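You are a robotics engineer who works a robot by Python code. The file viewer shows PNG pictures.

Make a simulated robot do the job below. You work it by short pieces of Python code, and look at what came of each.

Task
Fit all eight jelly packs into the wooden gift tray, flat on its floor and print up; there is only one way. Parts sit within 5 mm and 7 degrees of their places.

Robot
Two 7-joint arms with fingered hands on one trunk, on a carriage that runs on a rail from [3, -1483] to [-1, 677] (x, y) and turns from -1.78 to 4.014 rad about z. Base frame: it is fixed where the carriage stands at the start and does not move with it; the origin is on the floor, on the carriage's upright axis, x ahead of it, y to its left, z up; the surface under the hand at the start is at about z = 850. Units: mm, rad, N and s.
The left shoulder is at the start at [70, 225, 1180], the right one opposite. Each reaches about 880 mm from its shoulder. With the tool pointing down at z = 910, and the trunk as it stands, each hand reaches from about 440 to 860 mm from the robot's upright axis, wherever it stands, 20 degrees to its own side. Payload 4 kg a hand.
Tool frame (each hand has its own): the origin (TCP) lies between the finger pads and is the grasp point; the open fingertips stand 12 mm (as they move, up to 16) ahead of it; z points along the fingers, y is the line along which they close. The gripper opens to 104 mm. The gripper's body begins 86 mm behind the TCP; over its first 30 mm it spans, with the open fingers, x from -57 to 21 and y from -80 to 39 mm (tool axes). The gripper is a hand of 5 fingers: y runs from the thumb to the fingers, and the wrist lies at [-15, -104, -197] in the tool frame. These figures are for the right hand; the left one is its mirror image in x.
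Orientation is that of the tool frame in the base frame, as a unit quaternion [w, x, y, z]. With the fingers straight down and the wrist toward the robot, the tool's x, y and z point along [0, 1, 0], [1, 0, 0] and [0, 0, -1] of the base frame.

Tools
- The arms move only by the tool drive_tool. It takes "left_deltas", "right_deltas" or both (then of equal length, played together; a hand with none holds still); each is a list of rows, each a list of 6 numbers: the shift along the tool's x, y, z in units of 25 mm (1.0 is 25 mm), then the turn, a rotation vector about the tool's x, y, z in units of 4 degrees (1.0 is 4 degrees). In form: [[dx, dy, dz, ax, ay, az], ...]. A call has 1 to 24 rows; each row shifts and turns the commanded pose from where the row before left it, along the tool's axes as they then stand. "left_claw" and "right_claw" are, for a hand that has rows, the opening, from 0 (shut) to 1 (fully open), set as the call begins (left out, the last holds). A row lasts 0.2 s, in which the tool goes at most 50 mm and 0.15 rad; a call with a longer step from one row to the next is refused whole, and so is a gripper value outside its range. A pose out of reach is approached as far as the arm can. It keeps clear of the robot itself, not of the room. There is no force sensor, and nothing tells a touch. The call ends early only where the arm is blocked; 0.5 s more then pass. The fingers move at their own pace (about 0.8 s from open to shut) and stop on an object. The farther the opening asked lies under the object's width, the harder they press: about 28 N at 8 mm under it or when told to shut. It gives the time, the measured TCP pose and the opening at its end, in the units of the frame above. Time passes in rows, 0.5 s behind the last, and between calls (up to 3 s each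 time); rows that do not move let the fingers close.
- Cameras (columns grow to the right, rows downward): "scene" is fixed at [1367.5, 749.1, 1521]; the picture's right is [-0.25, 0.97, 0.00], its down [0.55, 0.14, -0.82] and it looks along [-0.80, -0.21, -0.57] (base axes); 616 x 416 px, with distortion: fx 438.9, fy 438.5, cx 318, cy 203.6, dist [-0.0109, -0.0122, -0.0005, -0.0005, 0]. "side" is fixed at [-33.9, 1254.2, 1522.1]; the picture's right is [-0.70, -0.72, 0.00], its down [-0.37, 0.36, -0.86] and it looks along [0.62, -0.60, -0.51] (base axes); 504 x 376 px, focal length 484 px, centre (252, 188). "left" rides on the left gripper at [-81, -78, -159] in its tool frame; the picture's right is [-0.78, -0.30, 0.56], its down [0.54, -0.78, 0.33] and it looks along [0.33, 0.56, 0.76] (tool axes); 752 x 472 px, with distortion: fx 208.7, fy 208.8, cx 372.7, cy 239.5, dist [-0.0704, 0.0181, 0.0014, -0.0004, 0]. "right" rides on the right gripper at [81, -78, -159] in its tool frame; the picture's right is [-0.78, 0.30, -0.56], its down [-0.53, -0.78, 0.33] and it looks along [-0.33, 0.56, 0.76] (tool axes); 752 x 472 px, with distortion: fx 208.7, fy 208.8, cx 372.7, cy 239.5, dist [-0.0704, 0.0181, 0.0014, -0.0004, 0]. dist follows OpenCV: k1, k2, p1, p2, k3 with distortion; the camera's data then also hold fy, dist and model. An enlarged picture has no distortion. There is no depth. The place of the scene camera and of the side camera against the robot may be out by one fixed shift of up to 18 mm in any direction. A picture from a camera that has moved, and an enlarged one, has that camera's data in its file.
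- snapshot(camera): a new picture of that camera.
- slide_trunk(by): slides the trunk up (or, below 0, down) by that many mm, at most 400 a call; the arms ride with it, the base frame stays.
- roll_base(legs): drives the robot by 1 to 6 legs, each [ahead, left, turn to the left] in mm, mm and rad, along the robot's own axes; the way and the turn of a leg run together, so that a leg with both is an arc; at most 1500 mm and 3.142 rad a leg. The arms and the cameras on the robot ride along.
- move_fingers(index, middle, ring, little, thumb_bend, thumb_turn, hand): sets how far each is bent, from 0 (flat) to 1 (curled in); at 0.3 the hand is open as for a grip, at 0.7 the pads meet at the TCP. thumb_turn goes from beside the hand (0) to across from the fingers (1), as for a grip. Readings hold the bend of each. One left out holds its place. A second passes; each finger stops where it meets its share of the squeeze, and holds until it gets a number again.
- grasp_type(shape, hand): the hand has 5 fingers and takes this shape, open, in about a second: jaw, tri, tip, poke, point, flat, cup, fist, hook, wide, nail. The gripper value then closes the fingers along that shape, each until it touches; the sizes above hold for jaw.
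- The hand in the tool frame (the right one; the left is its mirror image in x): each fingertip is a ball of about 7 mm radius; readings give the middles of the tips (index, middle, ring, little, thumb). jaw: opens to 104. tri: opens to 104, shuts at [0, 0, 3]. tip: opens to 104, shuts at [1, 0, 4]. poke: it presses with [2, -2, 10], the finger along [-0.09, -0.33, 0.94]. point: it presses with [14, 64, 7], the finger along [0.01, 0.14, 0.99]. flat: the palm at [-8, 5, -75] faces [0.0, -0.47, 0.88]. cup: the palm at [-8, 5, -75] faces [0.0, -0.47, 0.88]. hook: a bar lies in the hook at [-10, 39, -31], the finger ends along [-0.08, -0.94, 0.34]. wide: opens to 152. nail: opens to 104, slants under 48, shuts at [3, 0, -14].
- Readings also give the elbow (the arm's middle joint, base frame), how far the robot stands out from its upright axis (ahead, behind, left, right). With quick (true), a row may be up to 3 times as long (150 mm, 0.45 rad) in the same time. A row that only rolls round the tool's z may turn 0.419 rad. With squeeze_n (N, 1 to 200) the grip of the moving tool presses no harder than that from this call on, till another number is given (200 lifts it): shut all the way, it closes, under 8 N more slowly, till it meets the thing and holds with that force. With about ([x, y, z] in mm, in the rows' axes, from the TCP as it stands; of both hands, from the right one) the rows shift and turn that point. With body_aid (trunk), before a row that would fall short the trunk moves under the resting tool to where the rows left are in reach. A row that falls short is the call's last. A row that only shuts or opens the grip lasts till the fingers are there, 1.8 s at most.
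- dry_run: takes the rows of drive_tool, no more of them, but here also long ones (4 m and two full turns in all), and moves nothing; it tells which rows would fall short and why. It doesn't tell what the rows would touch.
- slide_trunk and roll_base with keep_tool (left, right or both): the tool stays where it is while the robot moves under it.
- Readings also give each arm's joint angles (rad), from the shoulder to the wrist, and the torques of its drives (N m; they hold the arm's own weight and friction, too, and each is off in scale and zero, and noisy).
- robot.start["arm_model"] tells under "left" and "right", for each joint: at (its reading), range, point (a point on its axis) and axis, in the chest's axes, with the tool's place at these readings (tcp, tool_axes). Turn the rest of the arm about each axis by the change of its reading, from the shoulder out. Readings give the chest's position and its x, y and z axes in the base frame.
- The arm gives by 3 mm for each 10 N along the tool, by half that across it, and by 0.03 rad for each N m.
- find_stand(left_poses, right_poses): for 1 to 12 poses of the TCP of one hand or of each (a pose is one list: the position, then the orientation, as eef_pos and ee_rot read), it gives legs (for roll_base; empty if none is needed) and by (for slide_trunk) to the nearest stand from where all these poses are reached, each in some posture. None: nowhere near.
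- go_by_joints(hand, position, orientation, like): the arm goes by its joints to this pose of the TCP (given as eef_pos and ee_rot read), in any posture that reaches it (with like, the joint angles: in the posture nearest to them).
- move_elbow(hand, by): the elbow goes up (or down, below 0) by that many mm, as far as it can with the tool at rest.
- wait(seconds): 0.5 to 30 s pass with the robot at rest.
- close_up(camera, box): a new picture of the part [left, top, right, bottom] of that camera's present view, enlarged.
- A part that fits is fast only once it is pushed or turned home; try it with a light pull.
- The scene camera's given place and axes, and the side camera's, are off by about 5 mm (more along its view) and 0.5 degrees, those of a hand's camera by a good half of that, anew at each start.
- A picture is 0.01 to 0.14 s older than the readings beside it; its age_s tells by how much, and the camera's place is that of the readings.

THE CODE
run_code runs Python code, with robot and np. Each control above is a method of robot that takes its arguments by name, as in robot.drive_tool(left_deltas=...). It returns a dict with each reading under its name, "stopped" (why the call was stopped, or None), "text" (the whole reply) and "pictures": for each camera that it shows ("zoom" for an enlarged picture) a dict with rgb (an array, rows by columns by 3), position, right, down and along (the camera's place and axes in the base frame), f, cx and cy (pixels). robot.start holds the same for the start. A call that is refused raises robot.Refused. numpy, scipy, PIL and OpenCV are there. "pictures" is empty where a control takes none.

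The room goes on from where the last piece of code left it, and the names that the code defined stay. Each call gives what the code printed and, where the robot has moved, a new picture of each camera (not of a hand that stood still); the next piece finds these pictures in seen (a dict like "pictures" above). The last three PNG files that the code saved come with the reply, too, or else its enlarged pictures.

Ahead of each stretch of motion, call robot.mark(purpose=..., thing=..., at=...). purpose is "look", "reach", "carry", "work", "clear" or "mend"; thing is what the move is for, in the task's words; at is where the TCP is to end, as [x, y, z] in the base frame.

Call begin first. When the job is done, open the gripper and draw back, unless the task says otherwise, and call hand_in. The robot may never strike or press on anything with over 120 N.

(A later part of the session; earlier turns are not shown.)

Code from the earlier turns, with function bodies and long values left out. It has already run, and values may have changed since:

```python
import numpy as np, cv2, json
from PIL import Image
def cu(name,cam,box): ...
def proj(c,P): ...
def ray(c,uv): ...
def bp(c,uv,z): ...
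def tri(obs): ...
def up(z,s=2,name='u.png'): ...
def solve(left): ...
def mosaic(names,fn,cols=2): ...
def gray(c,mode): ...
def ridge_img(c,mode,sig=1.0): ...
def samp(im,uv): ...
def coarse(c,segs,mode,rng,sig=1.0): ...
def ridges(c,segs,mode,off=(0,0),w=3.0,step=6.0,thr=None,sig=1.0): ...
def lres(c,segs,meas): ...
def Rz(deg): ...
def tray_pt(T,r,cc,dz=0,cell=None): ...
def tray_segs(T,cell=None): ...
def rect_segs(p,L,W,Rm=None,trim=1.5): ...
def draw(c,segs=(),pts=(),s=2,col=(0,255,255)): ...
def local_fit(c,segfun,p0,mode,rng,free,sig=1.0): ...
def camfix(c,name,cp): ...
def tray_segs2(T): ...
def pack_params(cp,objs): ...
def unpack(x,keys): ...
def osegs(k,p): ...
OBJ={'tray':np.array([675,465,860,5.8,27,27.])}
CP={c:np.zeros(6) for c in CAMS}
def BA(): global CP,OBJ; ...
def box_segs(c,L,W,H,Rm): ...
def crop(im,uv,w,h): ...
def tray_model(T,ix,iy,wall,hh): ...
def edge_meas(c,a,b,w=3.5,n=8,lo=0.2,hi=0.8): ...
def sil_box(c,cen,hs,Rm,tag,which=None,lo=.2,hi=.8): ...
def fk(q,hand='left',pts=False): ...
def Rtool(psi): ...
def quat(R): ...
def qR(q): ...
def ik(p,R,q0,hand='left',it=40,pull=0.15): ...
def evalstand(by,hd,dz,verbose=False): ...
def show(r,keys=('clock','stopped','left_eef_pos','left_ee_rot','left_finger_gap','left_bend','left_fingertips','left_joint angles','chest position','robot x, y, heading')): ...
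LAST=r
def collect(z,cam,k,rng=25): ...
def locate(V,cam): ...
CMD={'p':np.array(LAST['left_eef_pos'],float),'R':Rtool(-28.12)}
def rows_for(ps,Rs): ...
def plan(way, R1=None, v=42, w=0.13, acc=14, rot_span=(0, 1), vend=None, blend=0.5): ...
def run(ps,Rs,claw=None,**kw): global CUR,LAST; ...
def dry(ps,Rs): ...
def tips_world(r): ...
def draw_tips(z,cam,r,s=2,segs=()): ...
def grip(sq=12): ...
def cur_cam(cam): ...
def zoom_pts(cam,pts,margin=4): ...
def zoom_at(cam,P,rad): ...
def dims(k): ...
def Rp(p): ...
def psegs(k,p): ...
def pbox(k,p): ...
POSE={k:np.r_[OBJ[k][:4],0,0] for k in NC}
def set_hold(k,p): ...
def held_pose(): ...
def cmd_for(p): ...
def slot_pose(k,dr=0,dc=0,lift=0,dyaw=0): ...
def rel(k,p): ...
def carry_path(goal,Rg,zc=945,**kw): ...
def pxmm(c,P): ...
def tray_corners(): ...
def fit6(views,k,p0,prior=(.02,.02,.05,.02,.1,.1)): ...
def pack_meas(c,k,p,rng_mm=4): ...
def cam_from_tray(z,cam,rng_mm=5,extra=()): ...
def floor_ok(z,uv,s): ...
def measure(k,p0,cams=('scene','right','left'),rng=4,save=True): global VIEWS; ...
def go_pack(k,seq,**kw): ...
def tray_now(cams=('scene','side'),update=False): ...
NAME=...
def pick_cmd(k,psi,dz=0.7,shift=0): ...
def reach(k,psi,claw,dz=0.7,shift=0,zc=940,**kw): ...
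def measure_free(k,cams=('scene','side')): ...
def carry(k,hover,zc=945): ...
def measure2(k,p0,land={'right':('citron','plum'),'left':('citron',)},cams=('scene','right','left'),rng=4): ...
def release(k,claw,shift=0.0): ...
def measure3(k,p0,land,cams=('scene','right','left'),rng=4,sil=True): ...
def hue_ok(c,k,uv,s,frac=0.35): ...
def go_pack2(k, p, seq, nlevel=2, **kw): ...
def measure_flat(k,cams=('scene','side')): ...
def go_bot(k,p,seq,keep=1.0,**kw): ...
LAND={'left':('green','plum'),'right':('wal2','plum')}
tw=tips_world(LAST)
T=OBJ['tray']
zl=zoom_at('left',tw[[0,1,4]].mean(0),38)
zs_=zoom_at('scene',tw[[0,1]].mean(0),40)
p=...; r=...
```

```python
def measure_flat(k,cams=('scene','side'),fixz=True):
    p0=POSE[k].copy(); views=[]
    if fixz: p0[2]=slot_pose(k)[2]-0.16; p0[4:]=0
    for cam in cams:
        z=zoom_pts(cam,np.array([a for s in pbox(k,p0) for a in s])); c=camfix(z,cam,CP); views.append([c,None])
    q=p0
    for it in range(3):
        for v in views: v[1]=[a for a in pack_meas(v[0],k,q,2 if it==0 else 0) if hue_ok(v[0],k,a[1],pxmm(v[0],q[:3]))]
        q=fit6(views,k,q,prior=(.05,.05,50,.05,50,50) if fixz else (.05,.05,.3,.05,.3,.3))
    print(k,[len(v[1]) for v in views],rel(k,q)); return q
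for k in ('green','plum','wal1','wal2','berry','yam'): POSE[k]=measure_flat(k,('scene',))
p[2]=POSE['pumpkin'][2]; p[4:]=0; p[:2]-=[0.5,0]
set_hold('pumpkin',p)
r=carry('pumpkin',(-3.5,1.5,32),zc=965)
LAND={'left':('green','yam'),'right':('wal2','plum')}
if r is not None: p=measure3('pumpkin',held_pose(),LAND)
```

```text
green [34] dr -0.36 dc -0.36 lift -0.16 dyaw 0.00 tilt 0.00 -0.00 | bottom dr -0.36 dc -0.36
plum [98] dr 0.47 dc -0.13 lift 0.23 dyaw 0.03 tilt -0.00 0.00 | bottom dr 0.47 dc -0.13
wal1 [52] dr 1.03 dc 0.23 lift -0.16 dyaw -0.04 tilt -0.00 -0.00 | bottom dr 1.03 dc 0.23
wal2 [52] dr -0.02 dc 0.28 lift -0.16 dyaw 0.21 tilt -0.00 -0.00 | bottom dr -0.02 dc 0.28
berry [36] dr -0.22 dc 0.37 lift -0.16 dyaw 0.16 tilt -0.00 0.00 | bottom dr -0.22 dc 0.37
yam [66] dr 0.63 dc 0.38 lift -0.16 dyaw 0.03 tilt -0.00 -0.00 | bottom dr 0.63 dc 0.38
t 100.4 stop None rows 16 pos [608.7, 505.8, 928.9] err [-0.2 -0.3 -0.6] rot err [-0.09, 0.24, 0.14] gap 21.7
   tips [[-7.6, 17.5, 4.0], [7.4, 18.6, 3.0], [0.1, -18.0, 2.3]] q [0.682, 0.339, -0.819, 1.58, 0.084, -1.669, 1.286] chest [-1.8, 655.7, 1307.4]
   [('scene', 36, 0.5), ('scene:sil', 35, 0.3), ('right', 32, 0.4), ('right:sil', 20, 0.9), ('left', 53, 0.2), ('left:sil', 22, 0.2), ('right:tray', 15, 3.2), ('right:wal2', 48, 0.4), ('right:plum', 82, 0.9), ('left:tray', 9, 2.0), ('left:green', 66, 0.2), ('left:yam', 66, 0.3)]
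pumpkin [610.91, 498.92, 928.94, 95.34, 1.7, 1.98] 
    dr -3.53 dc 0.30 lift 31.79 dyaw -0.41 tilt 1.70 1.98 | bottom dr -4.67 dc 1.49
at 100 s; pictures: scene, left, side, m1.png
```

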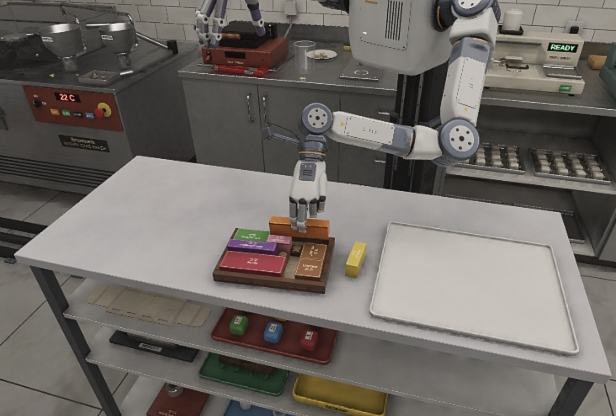

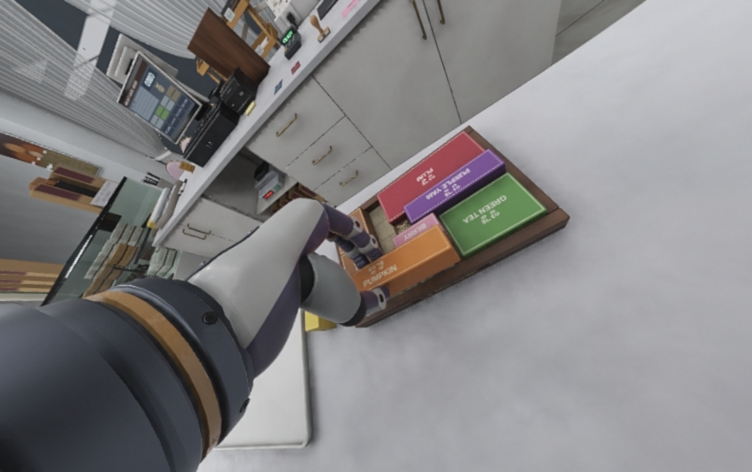

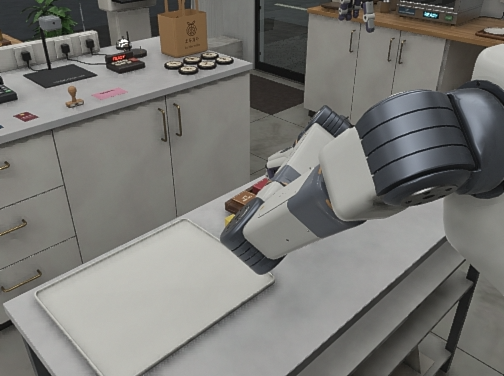

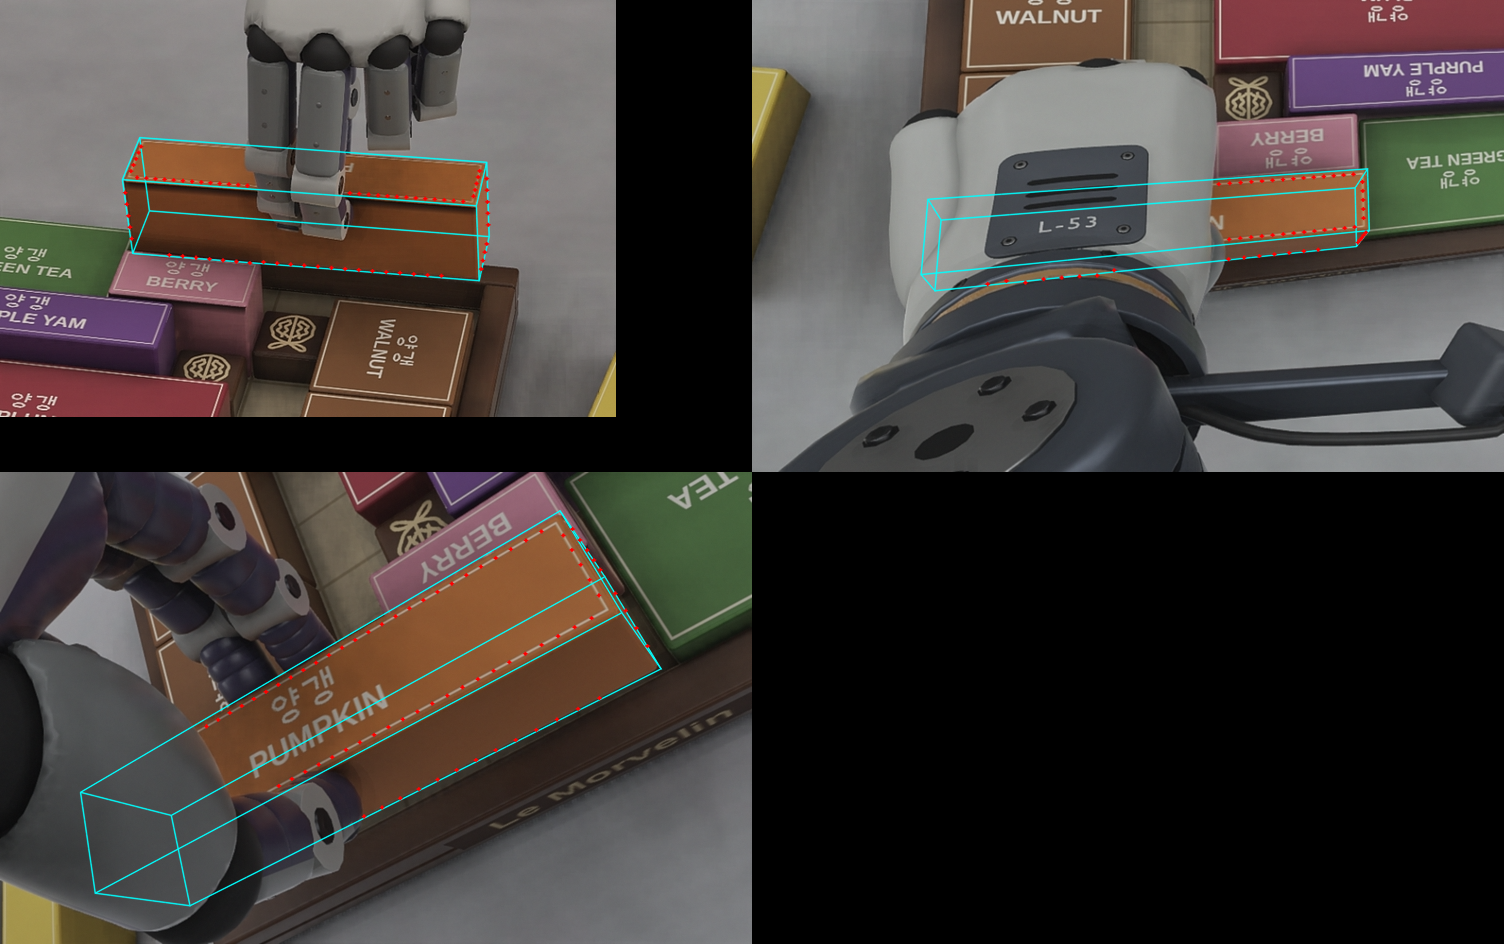

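```python
POSE['plum']=slot_pose('plum',0.06,-0.28,-0.16,0.03)
set_hold('pumpkin',p)
r=go_pack2('pumpkin',p,[(-3.0,0.5,30.5,-0.3),(-2.0,0.5,27.8,-0.15),(-1.0,0.3,24,0),(-0.2,0.0,19.5,0),(0.2,-0.3,16.0,0)])
p=measure3('pumpkin',held_pose(),LAND)
```

```text
t 101.9 stop None rows 5 pos [611.4, 506.7, 913.5] err [-1.2  0.8  0.1] rot err [0.11, -0.13, 0.14] gap 21.4
   tips [[-9.0, 17.6, 3.6], [7.4, 18.6, 3.0], [0.6, -18.3, 2.9]] q [0.656, 0.354, -0.848, 1.569, 0.045, -1.602, 1.344] chest [-1.8, 655.7, 1307.9]
   [('scene', 36, 0.3), ('scene:sil', 16, 0.3), ('right', 34, 0.3), ('right:sil', 13, 0.4), ('left', 53, 0.2), ('left:sil', 22, 0.4), ('right:tray', 14, 0.7), ('right:wal2', 52, 0.2), ('right:plum', 83, 0.4), ('left:tray', 9, 1.7), ('left:green', 66, 0.4), ('left:yam', 66, 0.4)]
pumpkin [613.64, 499.11, 912.91, 95.88, -0.06, -1.64] 
    dr -0.80 dc 0.21 lift 15.76 dyaw 0.12 tilt -0.06 -1.64 | bottom dr 0.23 dc 0.07
at 102 s; pictures: scene, left, side, m1.png
```

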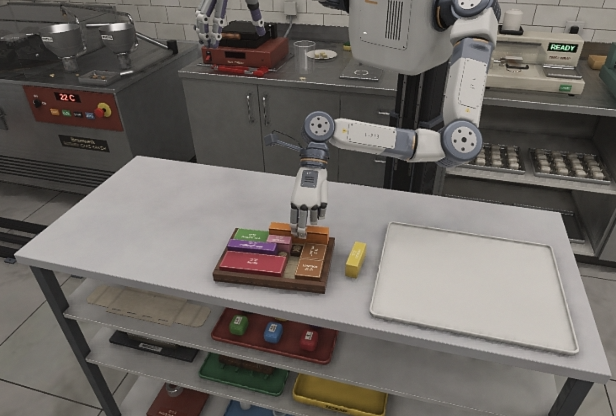

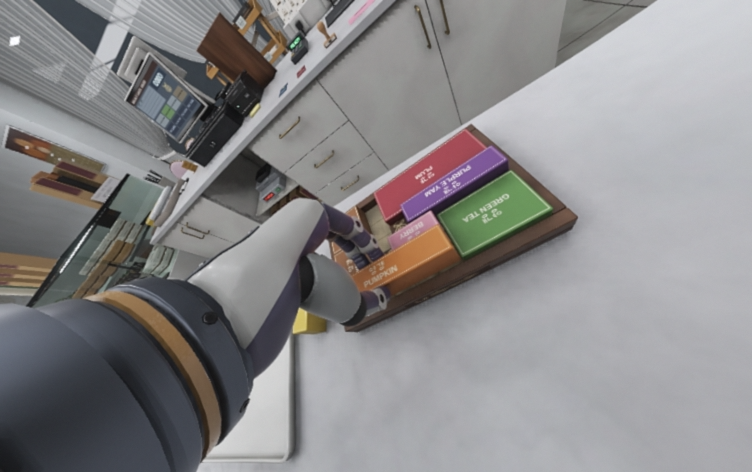

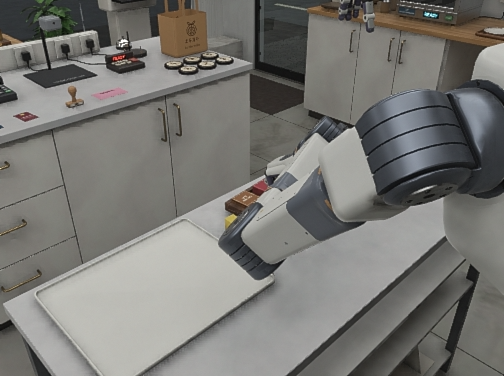

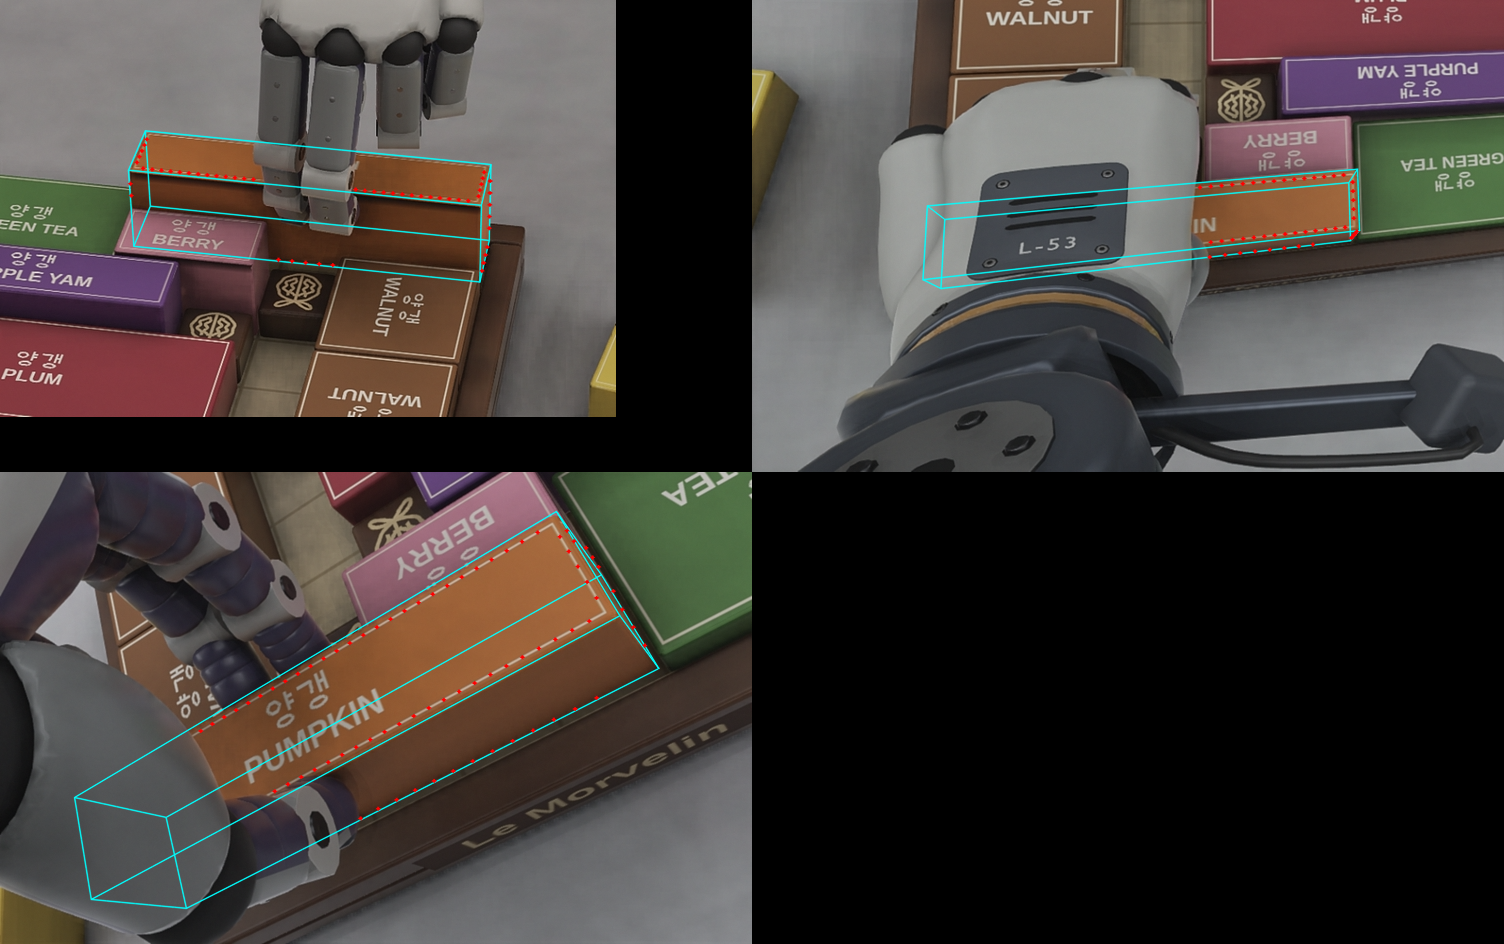

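```python
set_hold('pumpkin',p)
r=go_bot('pumpkin',p,[(0.3,-0.15,14.4,0.1),(0.35,-0.25,12.5,0.1),(0.35,-0.25,10.5,0.1)])
p=measure3('pumpkin',held_pose(),LAND)
```

```text
t 102.7 stop None rows 3 pos [612.1, 507.0, 907.5] err [-0.6  1.4 -0.6] rot err [0.11, -0.13, 0.16] gap 21.4
   tips [[-9.0, 17.6, 3.6], [7.4, 18.6, 3.0], [0.6, -18.3, 2.9]] q [0.653, 0.351, -0.85, 1.559, 0.042, -1.59, 1.346] chest [-1.8, 655.7, 1307.9]
   [('scene', 36, 0.4), ('scene:sil', 18, 0.6), ('right', 34, 0.2), ('right:sil', 13, 2.7), ('left', 53, 0.1), ('left:sil', 22, 3.4), ('right:tray', 10, 0.3), ('right:wal2', 52, 0.2), ('right:plum', 83, 0.3), ('left:tray', 8, 0.5), ('left:green', 66, 0.3), ('left:yam', 66, 0.3)]
pumpkin [613.81, 498.84, 908.33, 95.83, -0.14, -1.42] 
    dr -0.66 dc -0.07 lift 11.18 dyaw 0.08 tilt -0.14 -1.42 | bottom dr 0.23 dc -0.25
at 103 s; pictures: scene, left, side, m1.png
```

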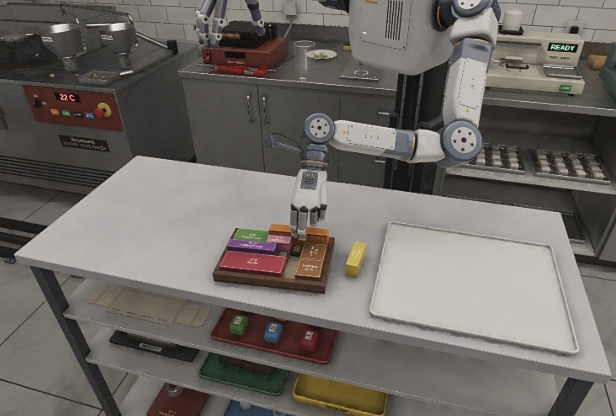

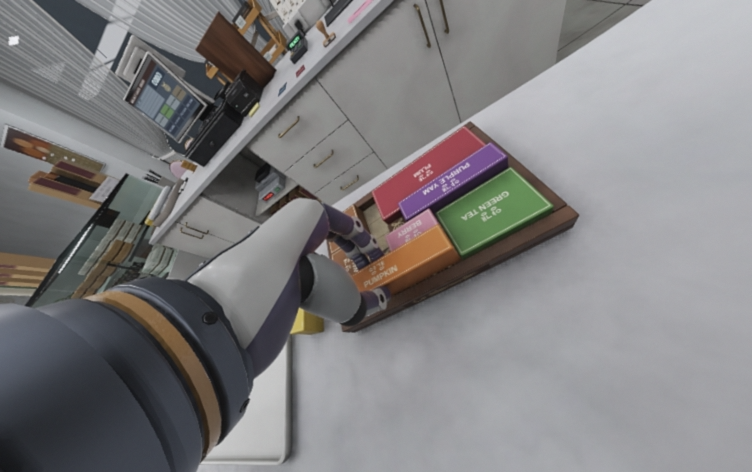

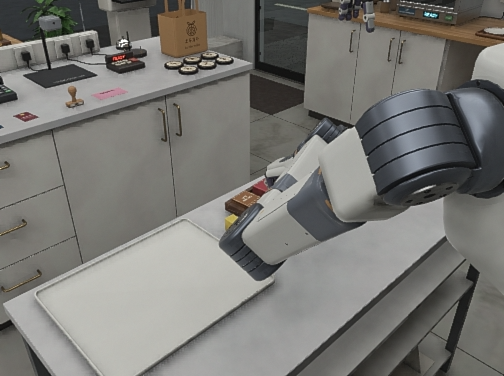

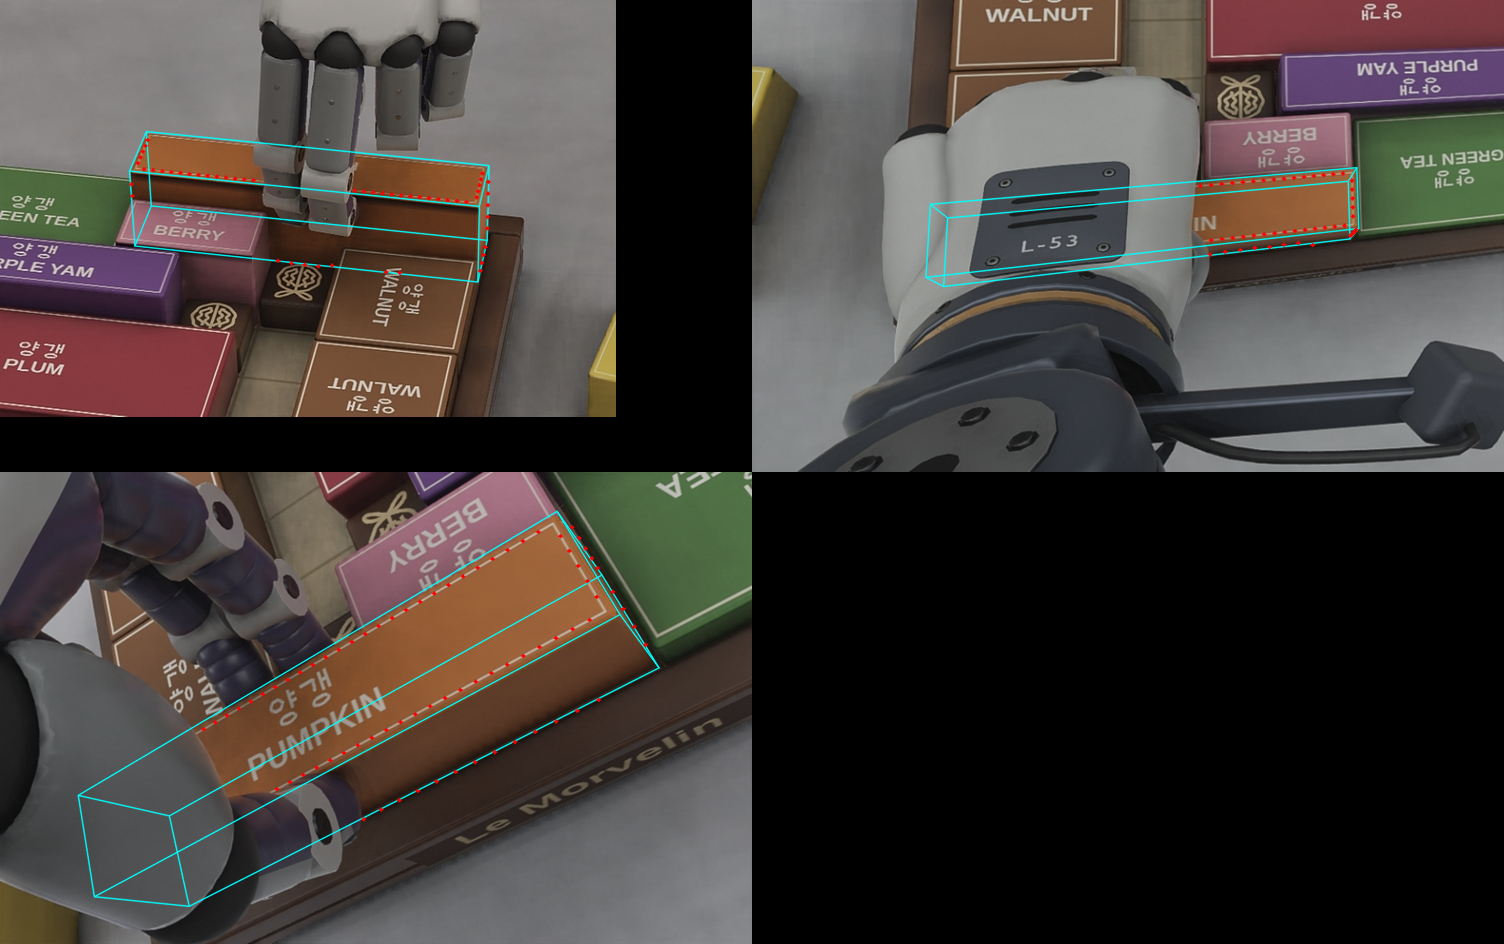

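```python
set_hold('pumpkin',p)
r=go_bot('pumpkin',p,[(0.3,-0.25,8.8,0.05),(0.35,-0.25,5.5,0.05),(0.4,-0.25,2.5,0.05),(0.45,-0.25,0.8,0.05)])
p=measure3('pumpkin',held_pose(),LAND)
if p[2]-slot_pose('pumpkin')[2]<3 and abs(p[4])<1.5:
    r=release('pumpkin',0.33,0.3)
    p=measure3('pumpkin',slot_pose('pumpkin'),LAND); POSE['pumpkin']=p
```

```text
t 103.8 stop None rows 4 pos [613.0, 506.2, 897.3] err [ 0.   0.6 -0.4] rot err [0.11, -0.13, 0.19] gap 21.4
   tips [[-9.0, 17.6, 3.6], [7.4, 18.6, 3.0], [0.6, -18.3, 2.9]] q [0.642, 0.347, -0.855, 1.536, 0.031, -1.562, 1.353] chest [-2.0, 655.7, 1307.9]
   [('scene', 36, 0.4), ('scene:sil', 17, 3.8), ('right', 34, 0.3), ('right:sil', 13, 1.5), ('left', 53, 0.1), ('left:sil', 9, 0.9), ('right:tray', 18, 1.3), ('right:wal2', 52, 0.2), ('right:plum', 81, 0.4), ('left:tray', 6, 0.7), ('left:green', 66, 0.4), ('left:yam', 66, 0.4)]
pumpkin [614.38, 498.71, 897.37, 95.75, 0.14, -1.43] 
    dr -0.11 dc -0.25 lift 0.22 dyaw 0.00 tilt 0.14 -1.43 | bottom dr 0.80 dc -0.26
t 105.2 stop None rows 1 pos [612.9, 506.1, 897.4] err [-0.4  0.5 -0.3] rot err [0.11, -0.13, 0.19] gap 35.0
   tips [[-9.1, 23.7, 4.2], [9.5, 23.9, 3.0], [-0.3, -26.0, 3.4]] q [0.642, 0.347, -0.853, 1.536, 0.031, -1.564, 1.353] chest [-2.0, 655.7, 1307.9]
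   [('scene', 38, 0.5), ('scene:sil', 18, 5.6), ('right', 33, 0.4), ('right:sil', 13, 5.0), ('left', 56, 0.0), ('left:sil', 9, 0.8), ('right:tray', 21, 1.0), ('right:wal2', 52, 0.3), ('right:plum', 82, 0.4), ('left:tray', 5, 0.8), ('left:green', 66, 0.4), ('left:yam', 66, 0.3)]
pumpkin [615.16, 498.88, 896.98, 95.81, -0.03, 0.05] 
    dr 0.69 dc -0.17 lift -0.17 dyaw 0.06 tilt -0.03 0.05 | bottom dr 0.65 dc -0.18
at 105 s; pictures: scene, left, side, m1.png
```

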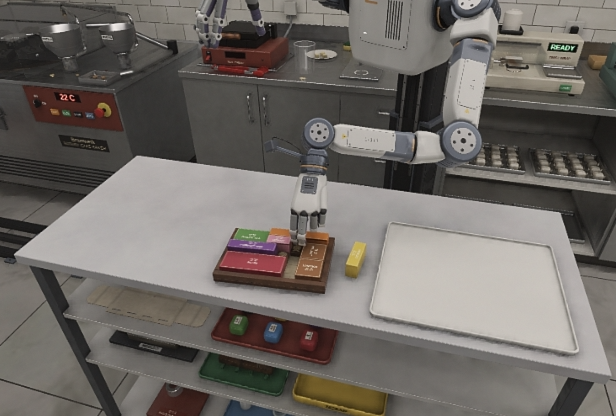

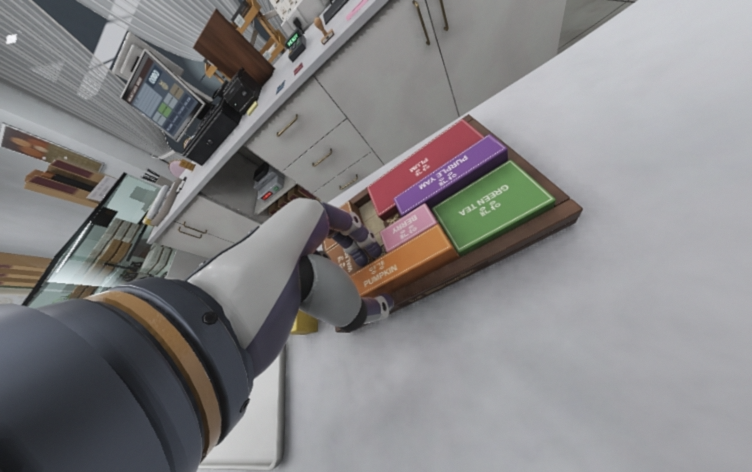

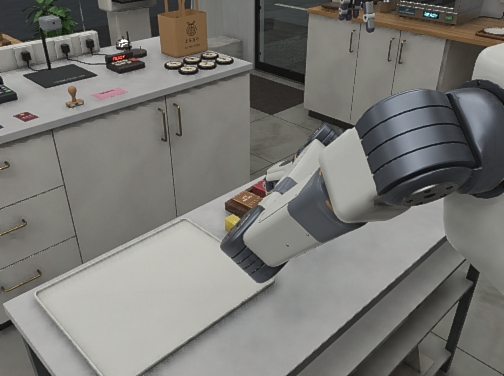

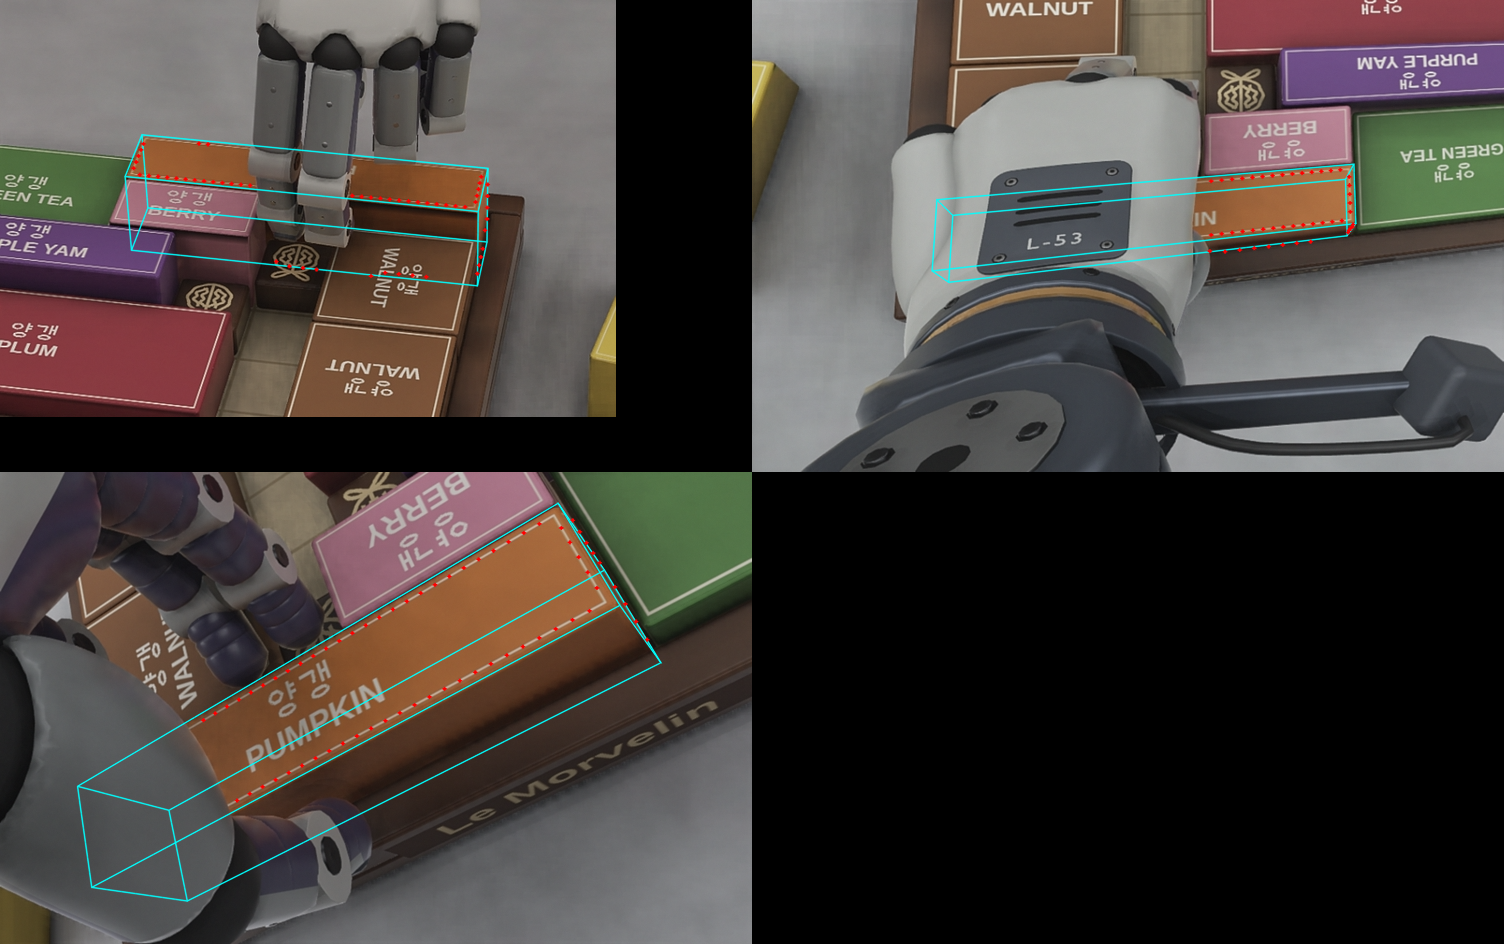

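```python
goal,Rg=pick_cmd('citron',POSE['citron'][3]-90,0.6)
a=CMD['p']; zc=948; mid=np.r_[(a[:2]+goal[:2])/2,zc]
ps,Rs=plan([np.r_[a[:2],zc],mid,np.r_[goal[:2],zc],goal],Rg,rot_span=(0.13,0.86),acc=10,w=0.14)
print(len(ps)); t=robot.dry_run(left_deltas=rows_for(ps,Rs))['text']; print(t)
if t.startswith('every row'):
    robot.mark(purpose='reach',thing=NAME['citron'],at=[float(x) for x in goal])
    r=run(ps,Rs,claw=0.40)
    if r['stopped'] is None and np.linalg.norm(np.array(r['left_eef_pos'])-CMD['p'])<3:
        r=grip(14)
        p=measure3('citron',POSE['citron'],{},cams=('scene','left'))
        print(p-POSE['citron'])
        for k in ('green','plum','wal1','wal2','berry','yam','pumpkin'): measure_flat(k,('scene',))
```

```text
19
every row is in reach
left fingertips at the last pose, as now bent (base frame): [[625.0, 613.0, 881.0], [643.0, 612.0, 882.0], [661.0, 642.0, 943.0], [672.0, 642.0, 948.0], [637.0, 663.0, 882.0]]
t 109.4 stop None rows 19 pos [635.9, 637.3, 884.9] err [-0.4  1.2 -0.7] rot err [-0.0, -0.0, -0.04] gap 40.7
   tips [[-9.1, 28.0, 4.3], [8.2, 28.2, 4.0], [0.4, -27.8, 3.7]] q [0.691, 0.822, -0.824, 1.318, 1.571, -1.059, -1.011] chest [-2.0, 655.7, 1307.7]
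t 111.2 stop None rows 1 pos [635.9, 637.3, 884.9] err [-0.4  1.2 -0.7] rot err [-0.0, -0.0, 0.08] gap 21.9
   tips [[-8.8, 17.7, 4.4], [8.6, 17.9, 3.9], [0.5, -18.8, 3.2]] q [0.691, 0.822, -0.824, 1.318, 1.569, -1.059, -1.009] chest [-2.0, 655.7, 1307.7]
   [('scene', 31, 0.5), ('scene:sil', 21, 0.5), ('left', 34, 0.1), ('left:sil', 16, 0.1), ('left:tray', 1, 0.5)]
citron [636.31, 636.66, 886.01, -3.58, 0.49, -0.1] 
    dr -45.73 dc 134.81 lift -11.14 dyaw -9.33 tilt 0.49 -0.10 | bottom dr -45.64 dc 135.11
[ 0.9  0.3  1.   0.5  0.5 -0.1]
green [31] dr -0.36 dc -0.36 lift -0.16 dyaw 0.01 tilt 0.00 -0.00 | bottom dr -0.36 dc -0.36
plum [98] dr 0.07 dc -0.27 lift -0.16 dyaw 0.04 tilt -0.01 0.00 | bottom dr 0.06 dc -0.28
wal1 [52] dr 1.07 dc 0.24 lift -0.16 dyaw -0.02 tilt 0.00 -0.00 | bottom dr 1.07 dc 0.24
wal2 [52] dr -0.02 dc 0.28 lift -0.16 dyaw 0.21 tilt -0.00 -0.00 | bottom dr -0.02 dc 0.28
berry [36] dr 0.26 dc 0.36 lift -0.16 dyaw 0.05 tilt -0.00 0.00 | bottom dr 0.26 dc 0.36
yam [66] dr 0.63 dc 0.38 lift -0.16 dyaw 0.03 tilt -0.00 -0.00 | bottom dr 0.63 dc 0.38
pumpkin [51] dr 0.64 dc -0.15 lift -0.16 dyaw 0.05 tilt -0.00 -0.00 | bottom dr 0.64 dc -0.15
at 111 s; pictures: scene, left, side, m1.png
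```

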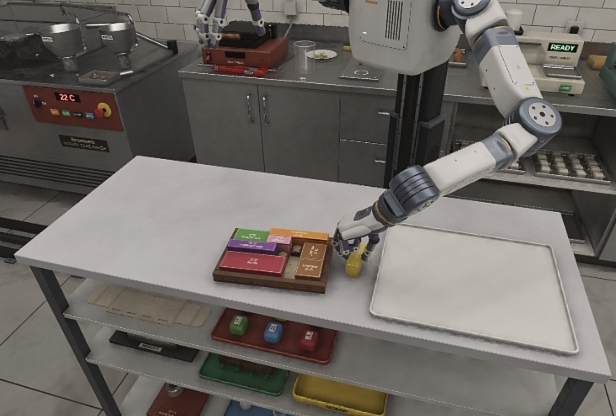

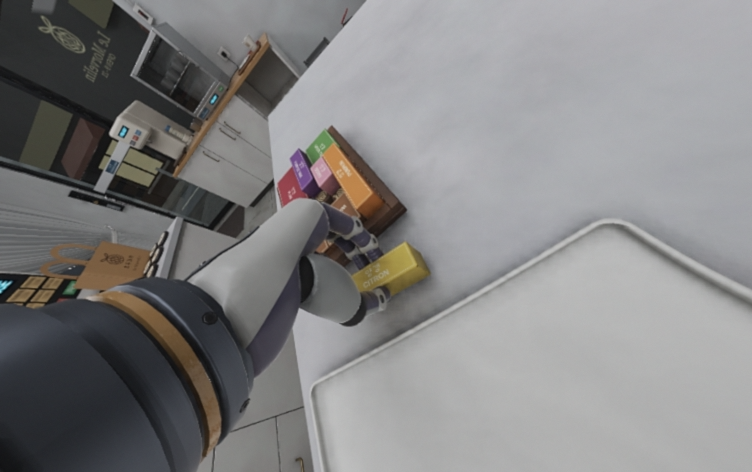

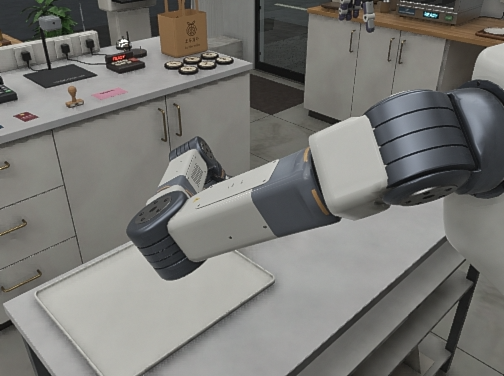

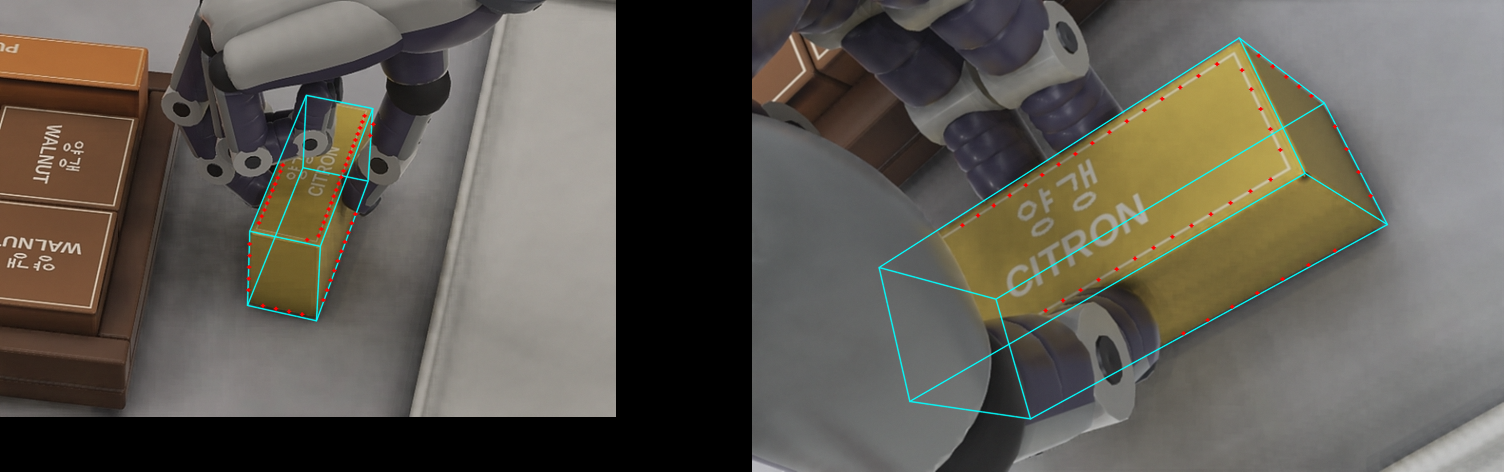

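```python
p=np.r_[635.4,636.4,885.05,-3.6,0,0]
set_hold('citron',p)
POSE['berry']=slot_pose('berry',0.26,0.36,-0.16,0.05)
r=carry('citron',(-0.3,0.1,28),zc=955)
LAND={'left':('pumpkin','green'),'right':('green','plum')}
if r is not None: p=measure3('citron',held_pose(),LAND)
```

```text
t 113.7 stop None rows 10 pos [694.5, 506.2, 925.0] err [-1.5 -0.9 -0.7] rot err [-0.01, 0.23, 0.01] gap 21.1
   tips [[-9.6, 16.7, 4.0], [9.2, 17.5, 3.9], [1.6, -18.5, 2.7]] q [0.969, 0.492, -0.894, 0.97, 1.393, -1.061, -0.798] chest [-1.9, 655.6, 1307.5]
   [('scene', 33, 0.4), ('scene:sil', 21, 1.1), ('right', 30, 0.4), ('right:sil', 14, 1.4), ('left', 33, 0.3), ('left:sil', 17, 0.3), ('right:tray', 0, None), ('right:green', 66, 0.2), ('right:plum', 61, 0.3), ('left:tray', 1, 5.8), ('left:pumpkin', 82, 0.3), ('left:green', 51, 0.1)]
citron [695.44, 506.33, 924.78, 5.41, 0.7, -0.08] 
    dr 0.03 dc -0.80 lift 27.63 dyaw -0.34 tilt 0.70 -0.08 | bottom dr 0.13 dc -0.37
at 114 s; pictures: scene, left, side, m1.png
```

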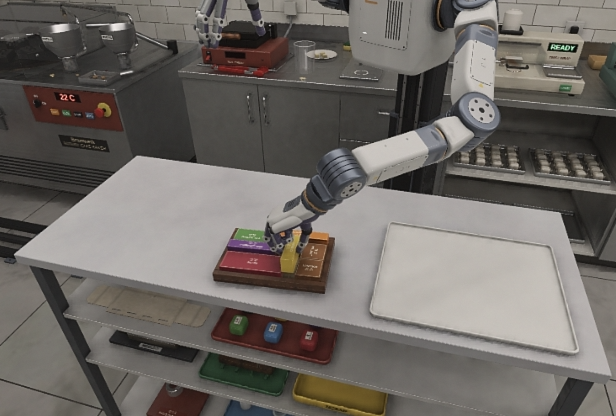

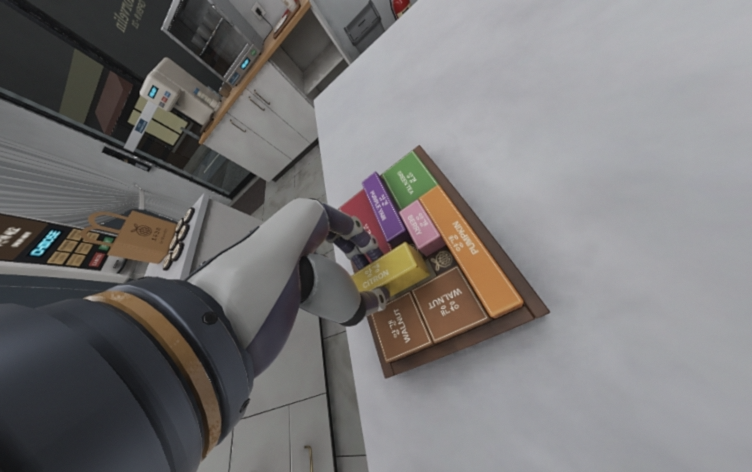

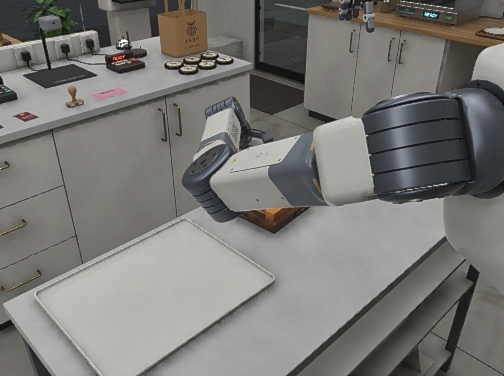

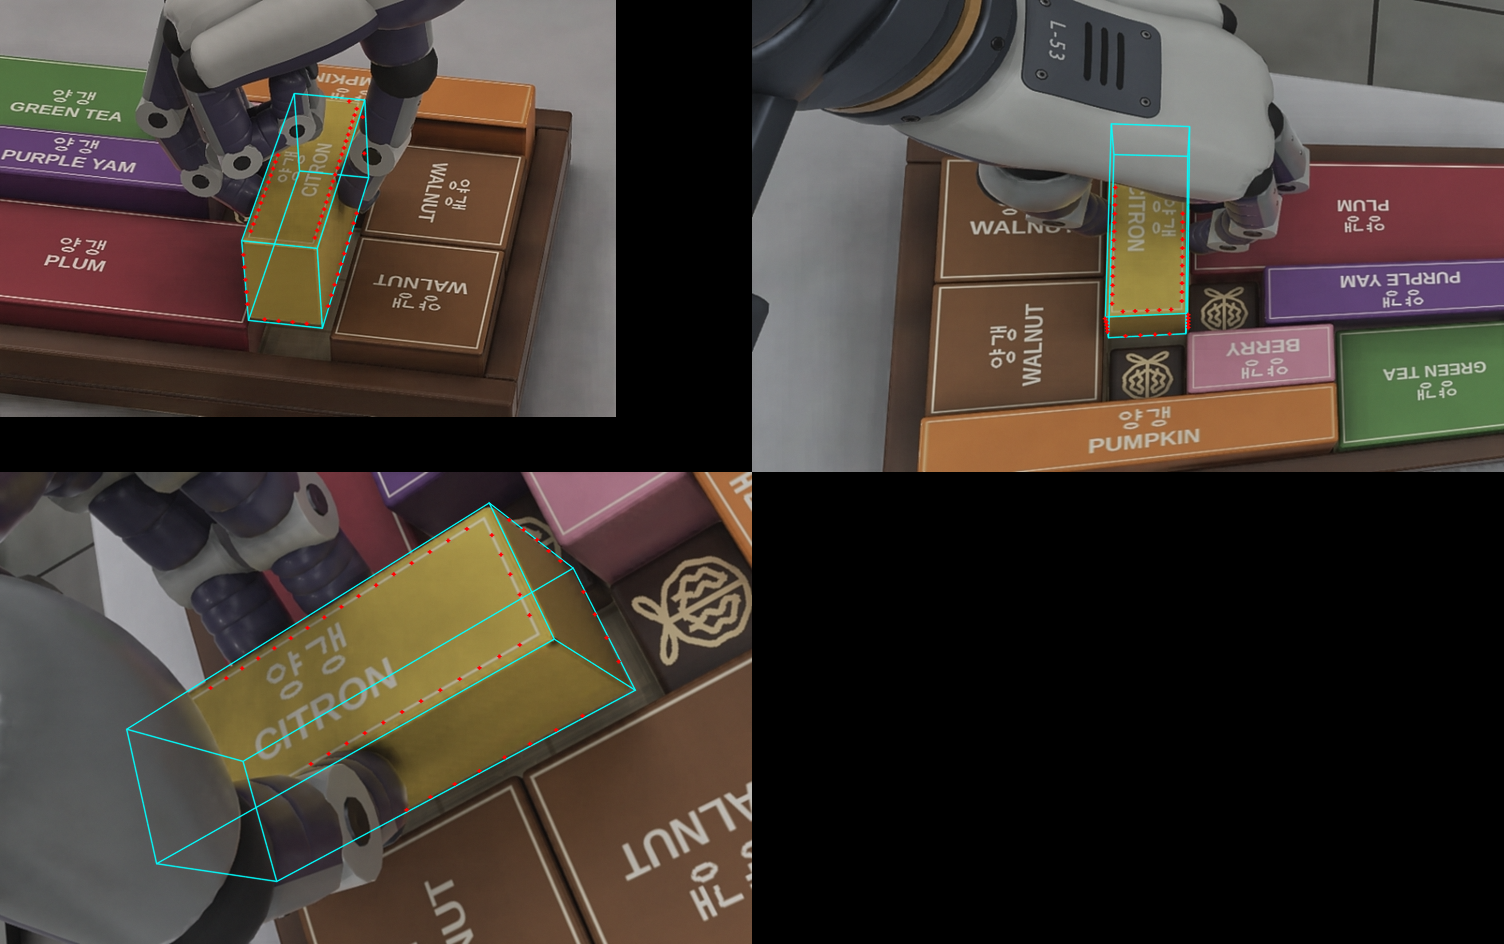

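```python
set_hold('citron',p)
r=go_bot('citron',p,[(-0.05,-0.1,25.8,-0.2),(-0.2,0.1,22.5,-0.15),(-0.25,0.1,18.3,-0.15),(-0.25,0.1,15.0,-0.15)])
p=measure3('citron',held_pose(),LAND)
```

```text
t 115.0 stop None rows 4 pos [694.2, 506.6, 911.9] err [-1.4 -0.9 -1.2] rot err [-0.02, 0.35, -0.18] gap 21.1
   tips [[-9.6, 16.7, 4.0], [9.2, 17.5, 3.9], [1.6, -18.5, 2.7]] q [0.953, 0.483, -0.892, 0.951, 1.393, -1.044, -0.819] chest [-1.9, 655.6, 1307.5]
   [('scene', 34, 0.3), ('scene:sil', 15, 3.3), ('right', 29, 0.4), ('right:sil', 14, 3.5), ('left', 33, 0.1), ('left:sil', 11, 1.4), ('right:tray', 0, None), ('right:green', 66, 0.2), ('right:plum', 58, 0.3), ('left:tray', 1, 8.4), ('left:pumpkin', 82, 0.3), ('left:green', 50, 0.1)]
citron [694.25, 506.96, 912.57, 5.48, 0.85, -0.13] 
    dr -1.08 dc -0.05 lift 15.42 dyaw -0.27 tilt 0.85 -0.13 | bottom dr -0.95 dc 0.47
at 115 s; pictures: scene, left, side, m1.png
```

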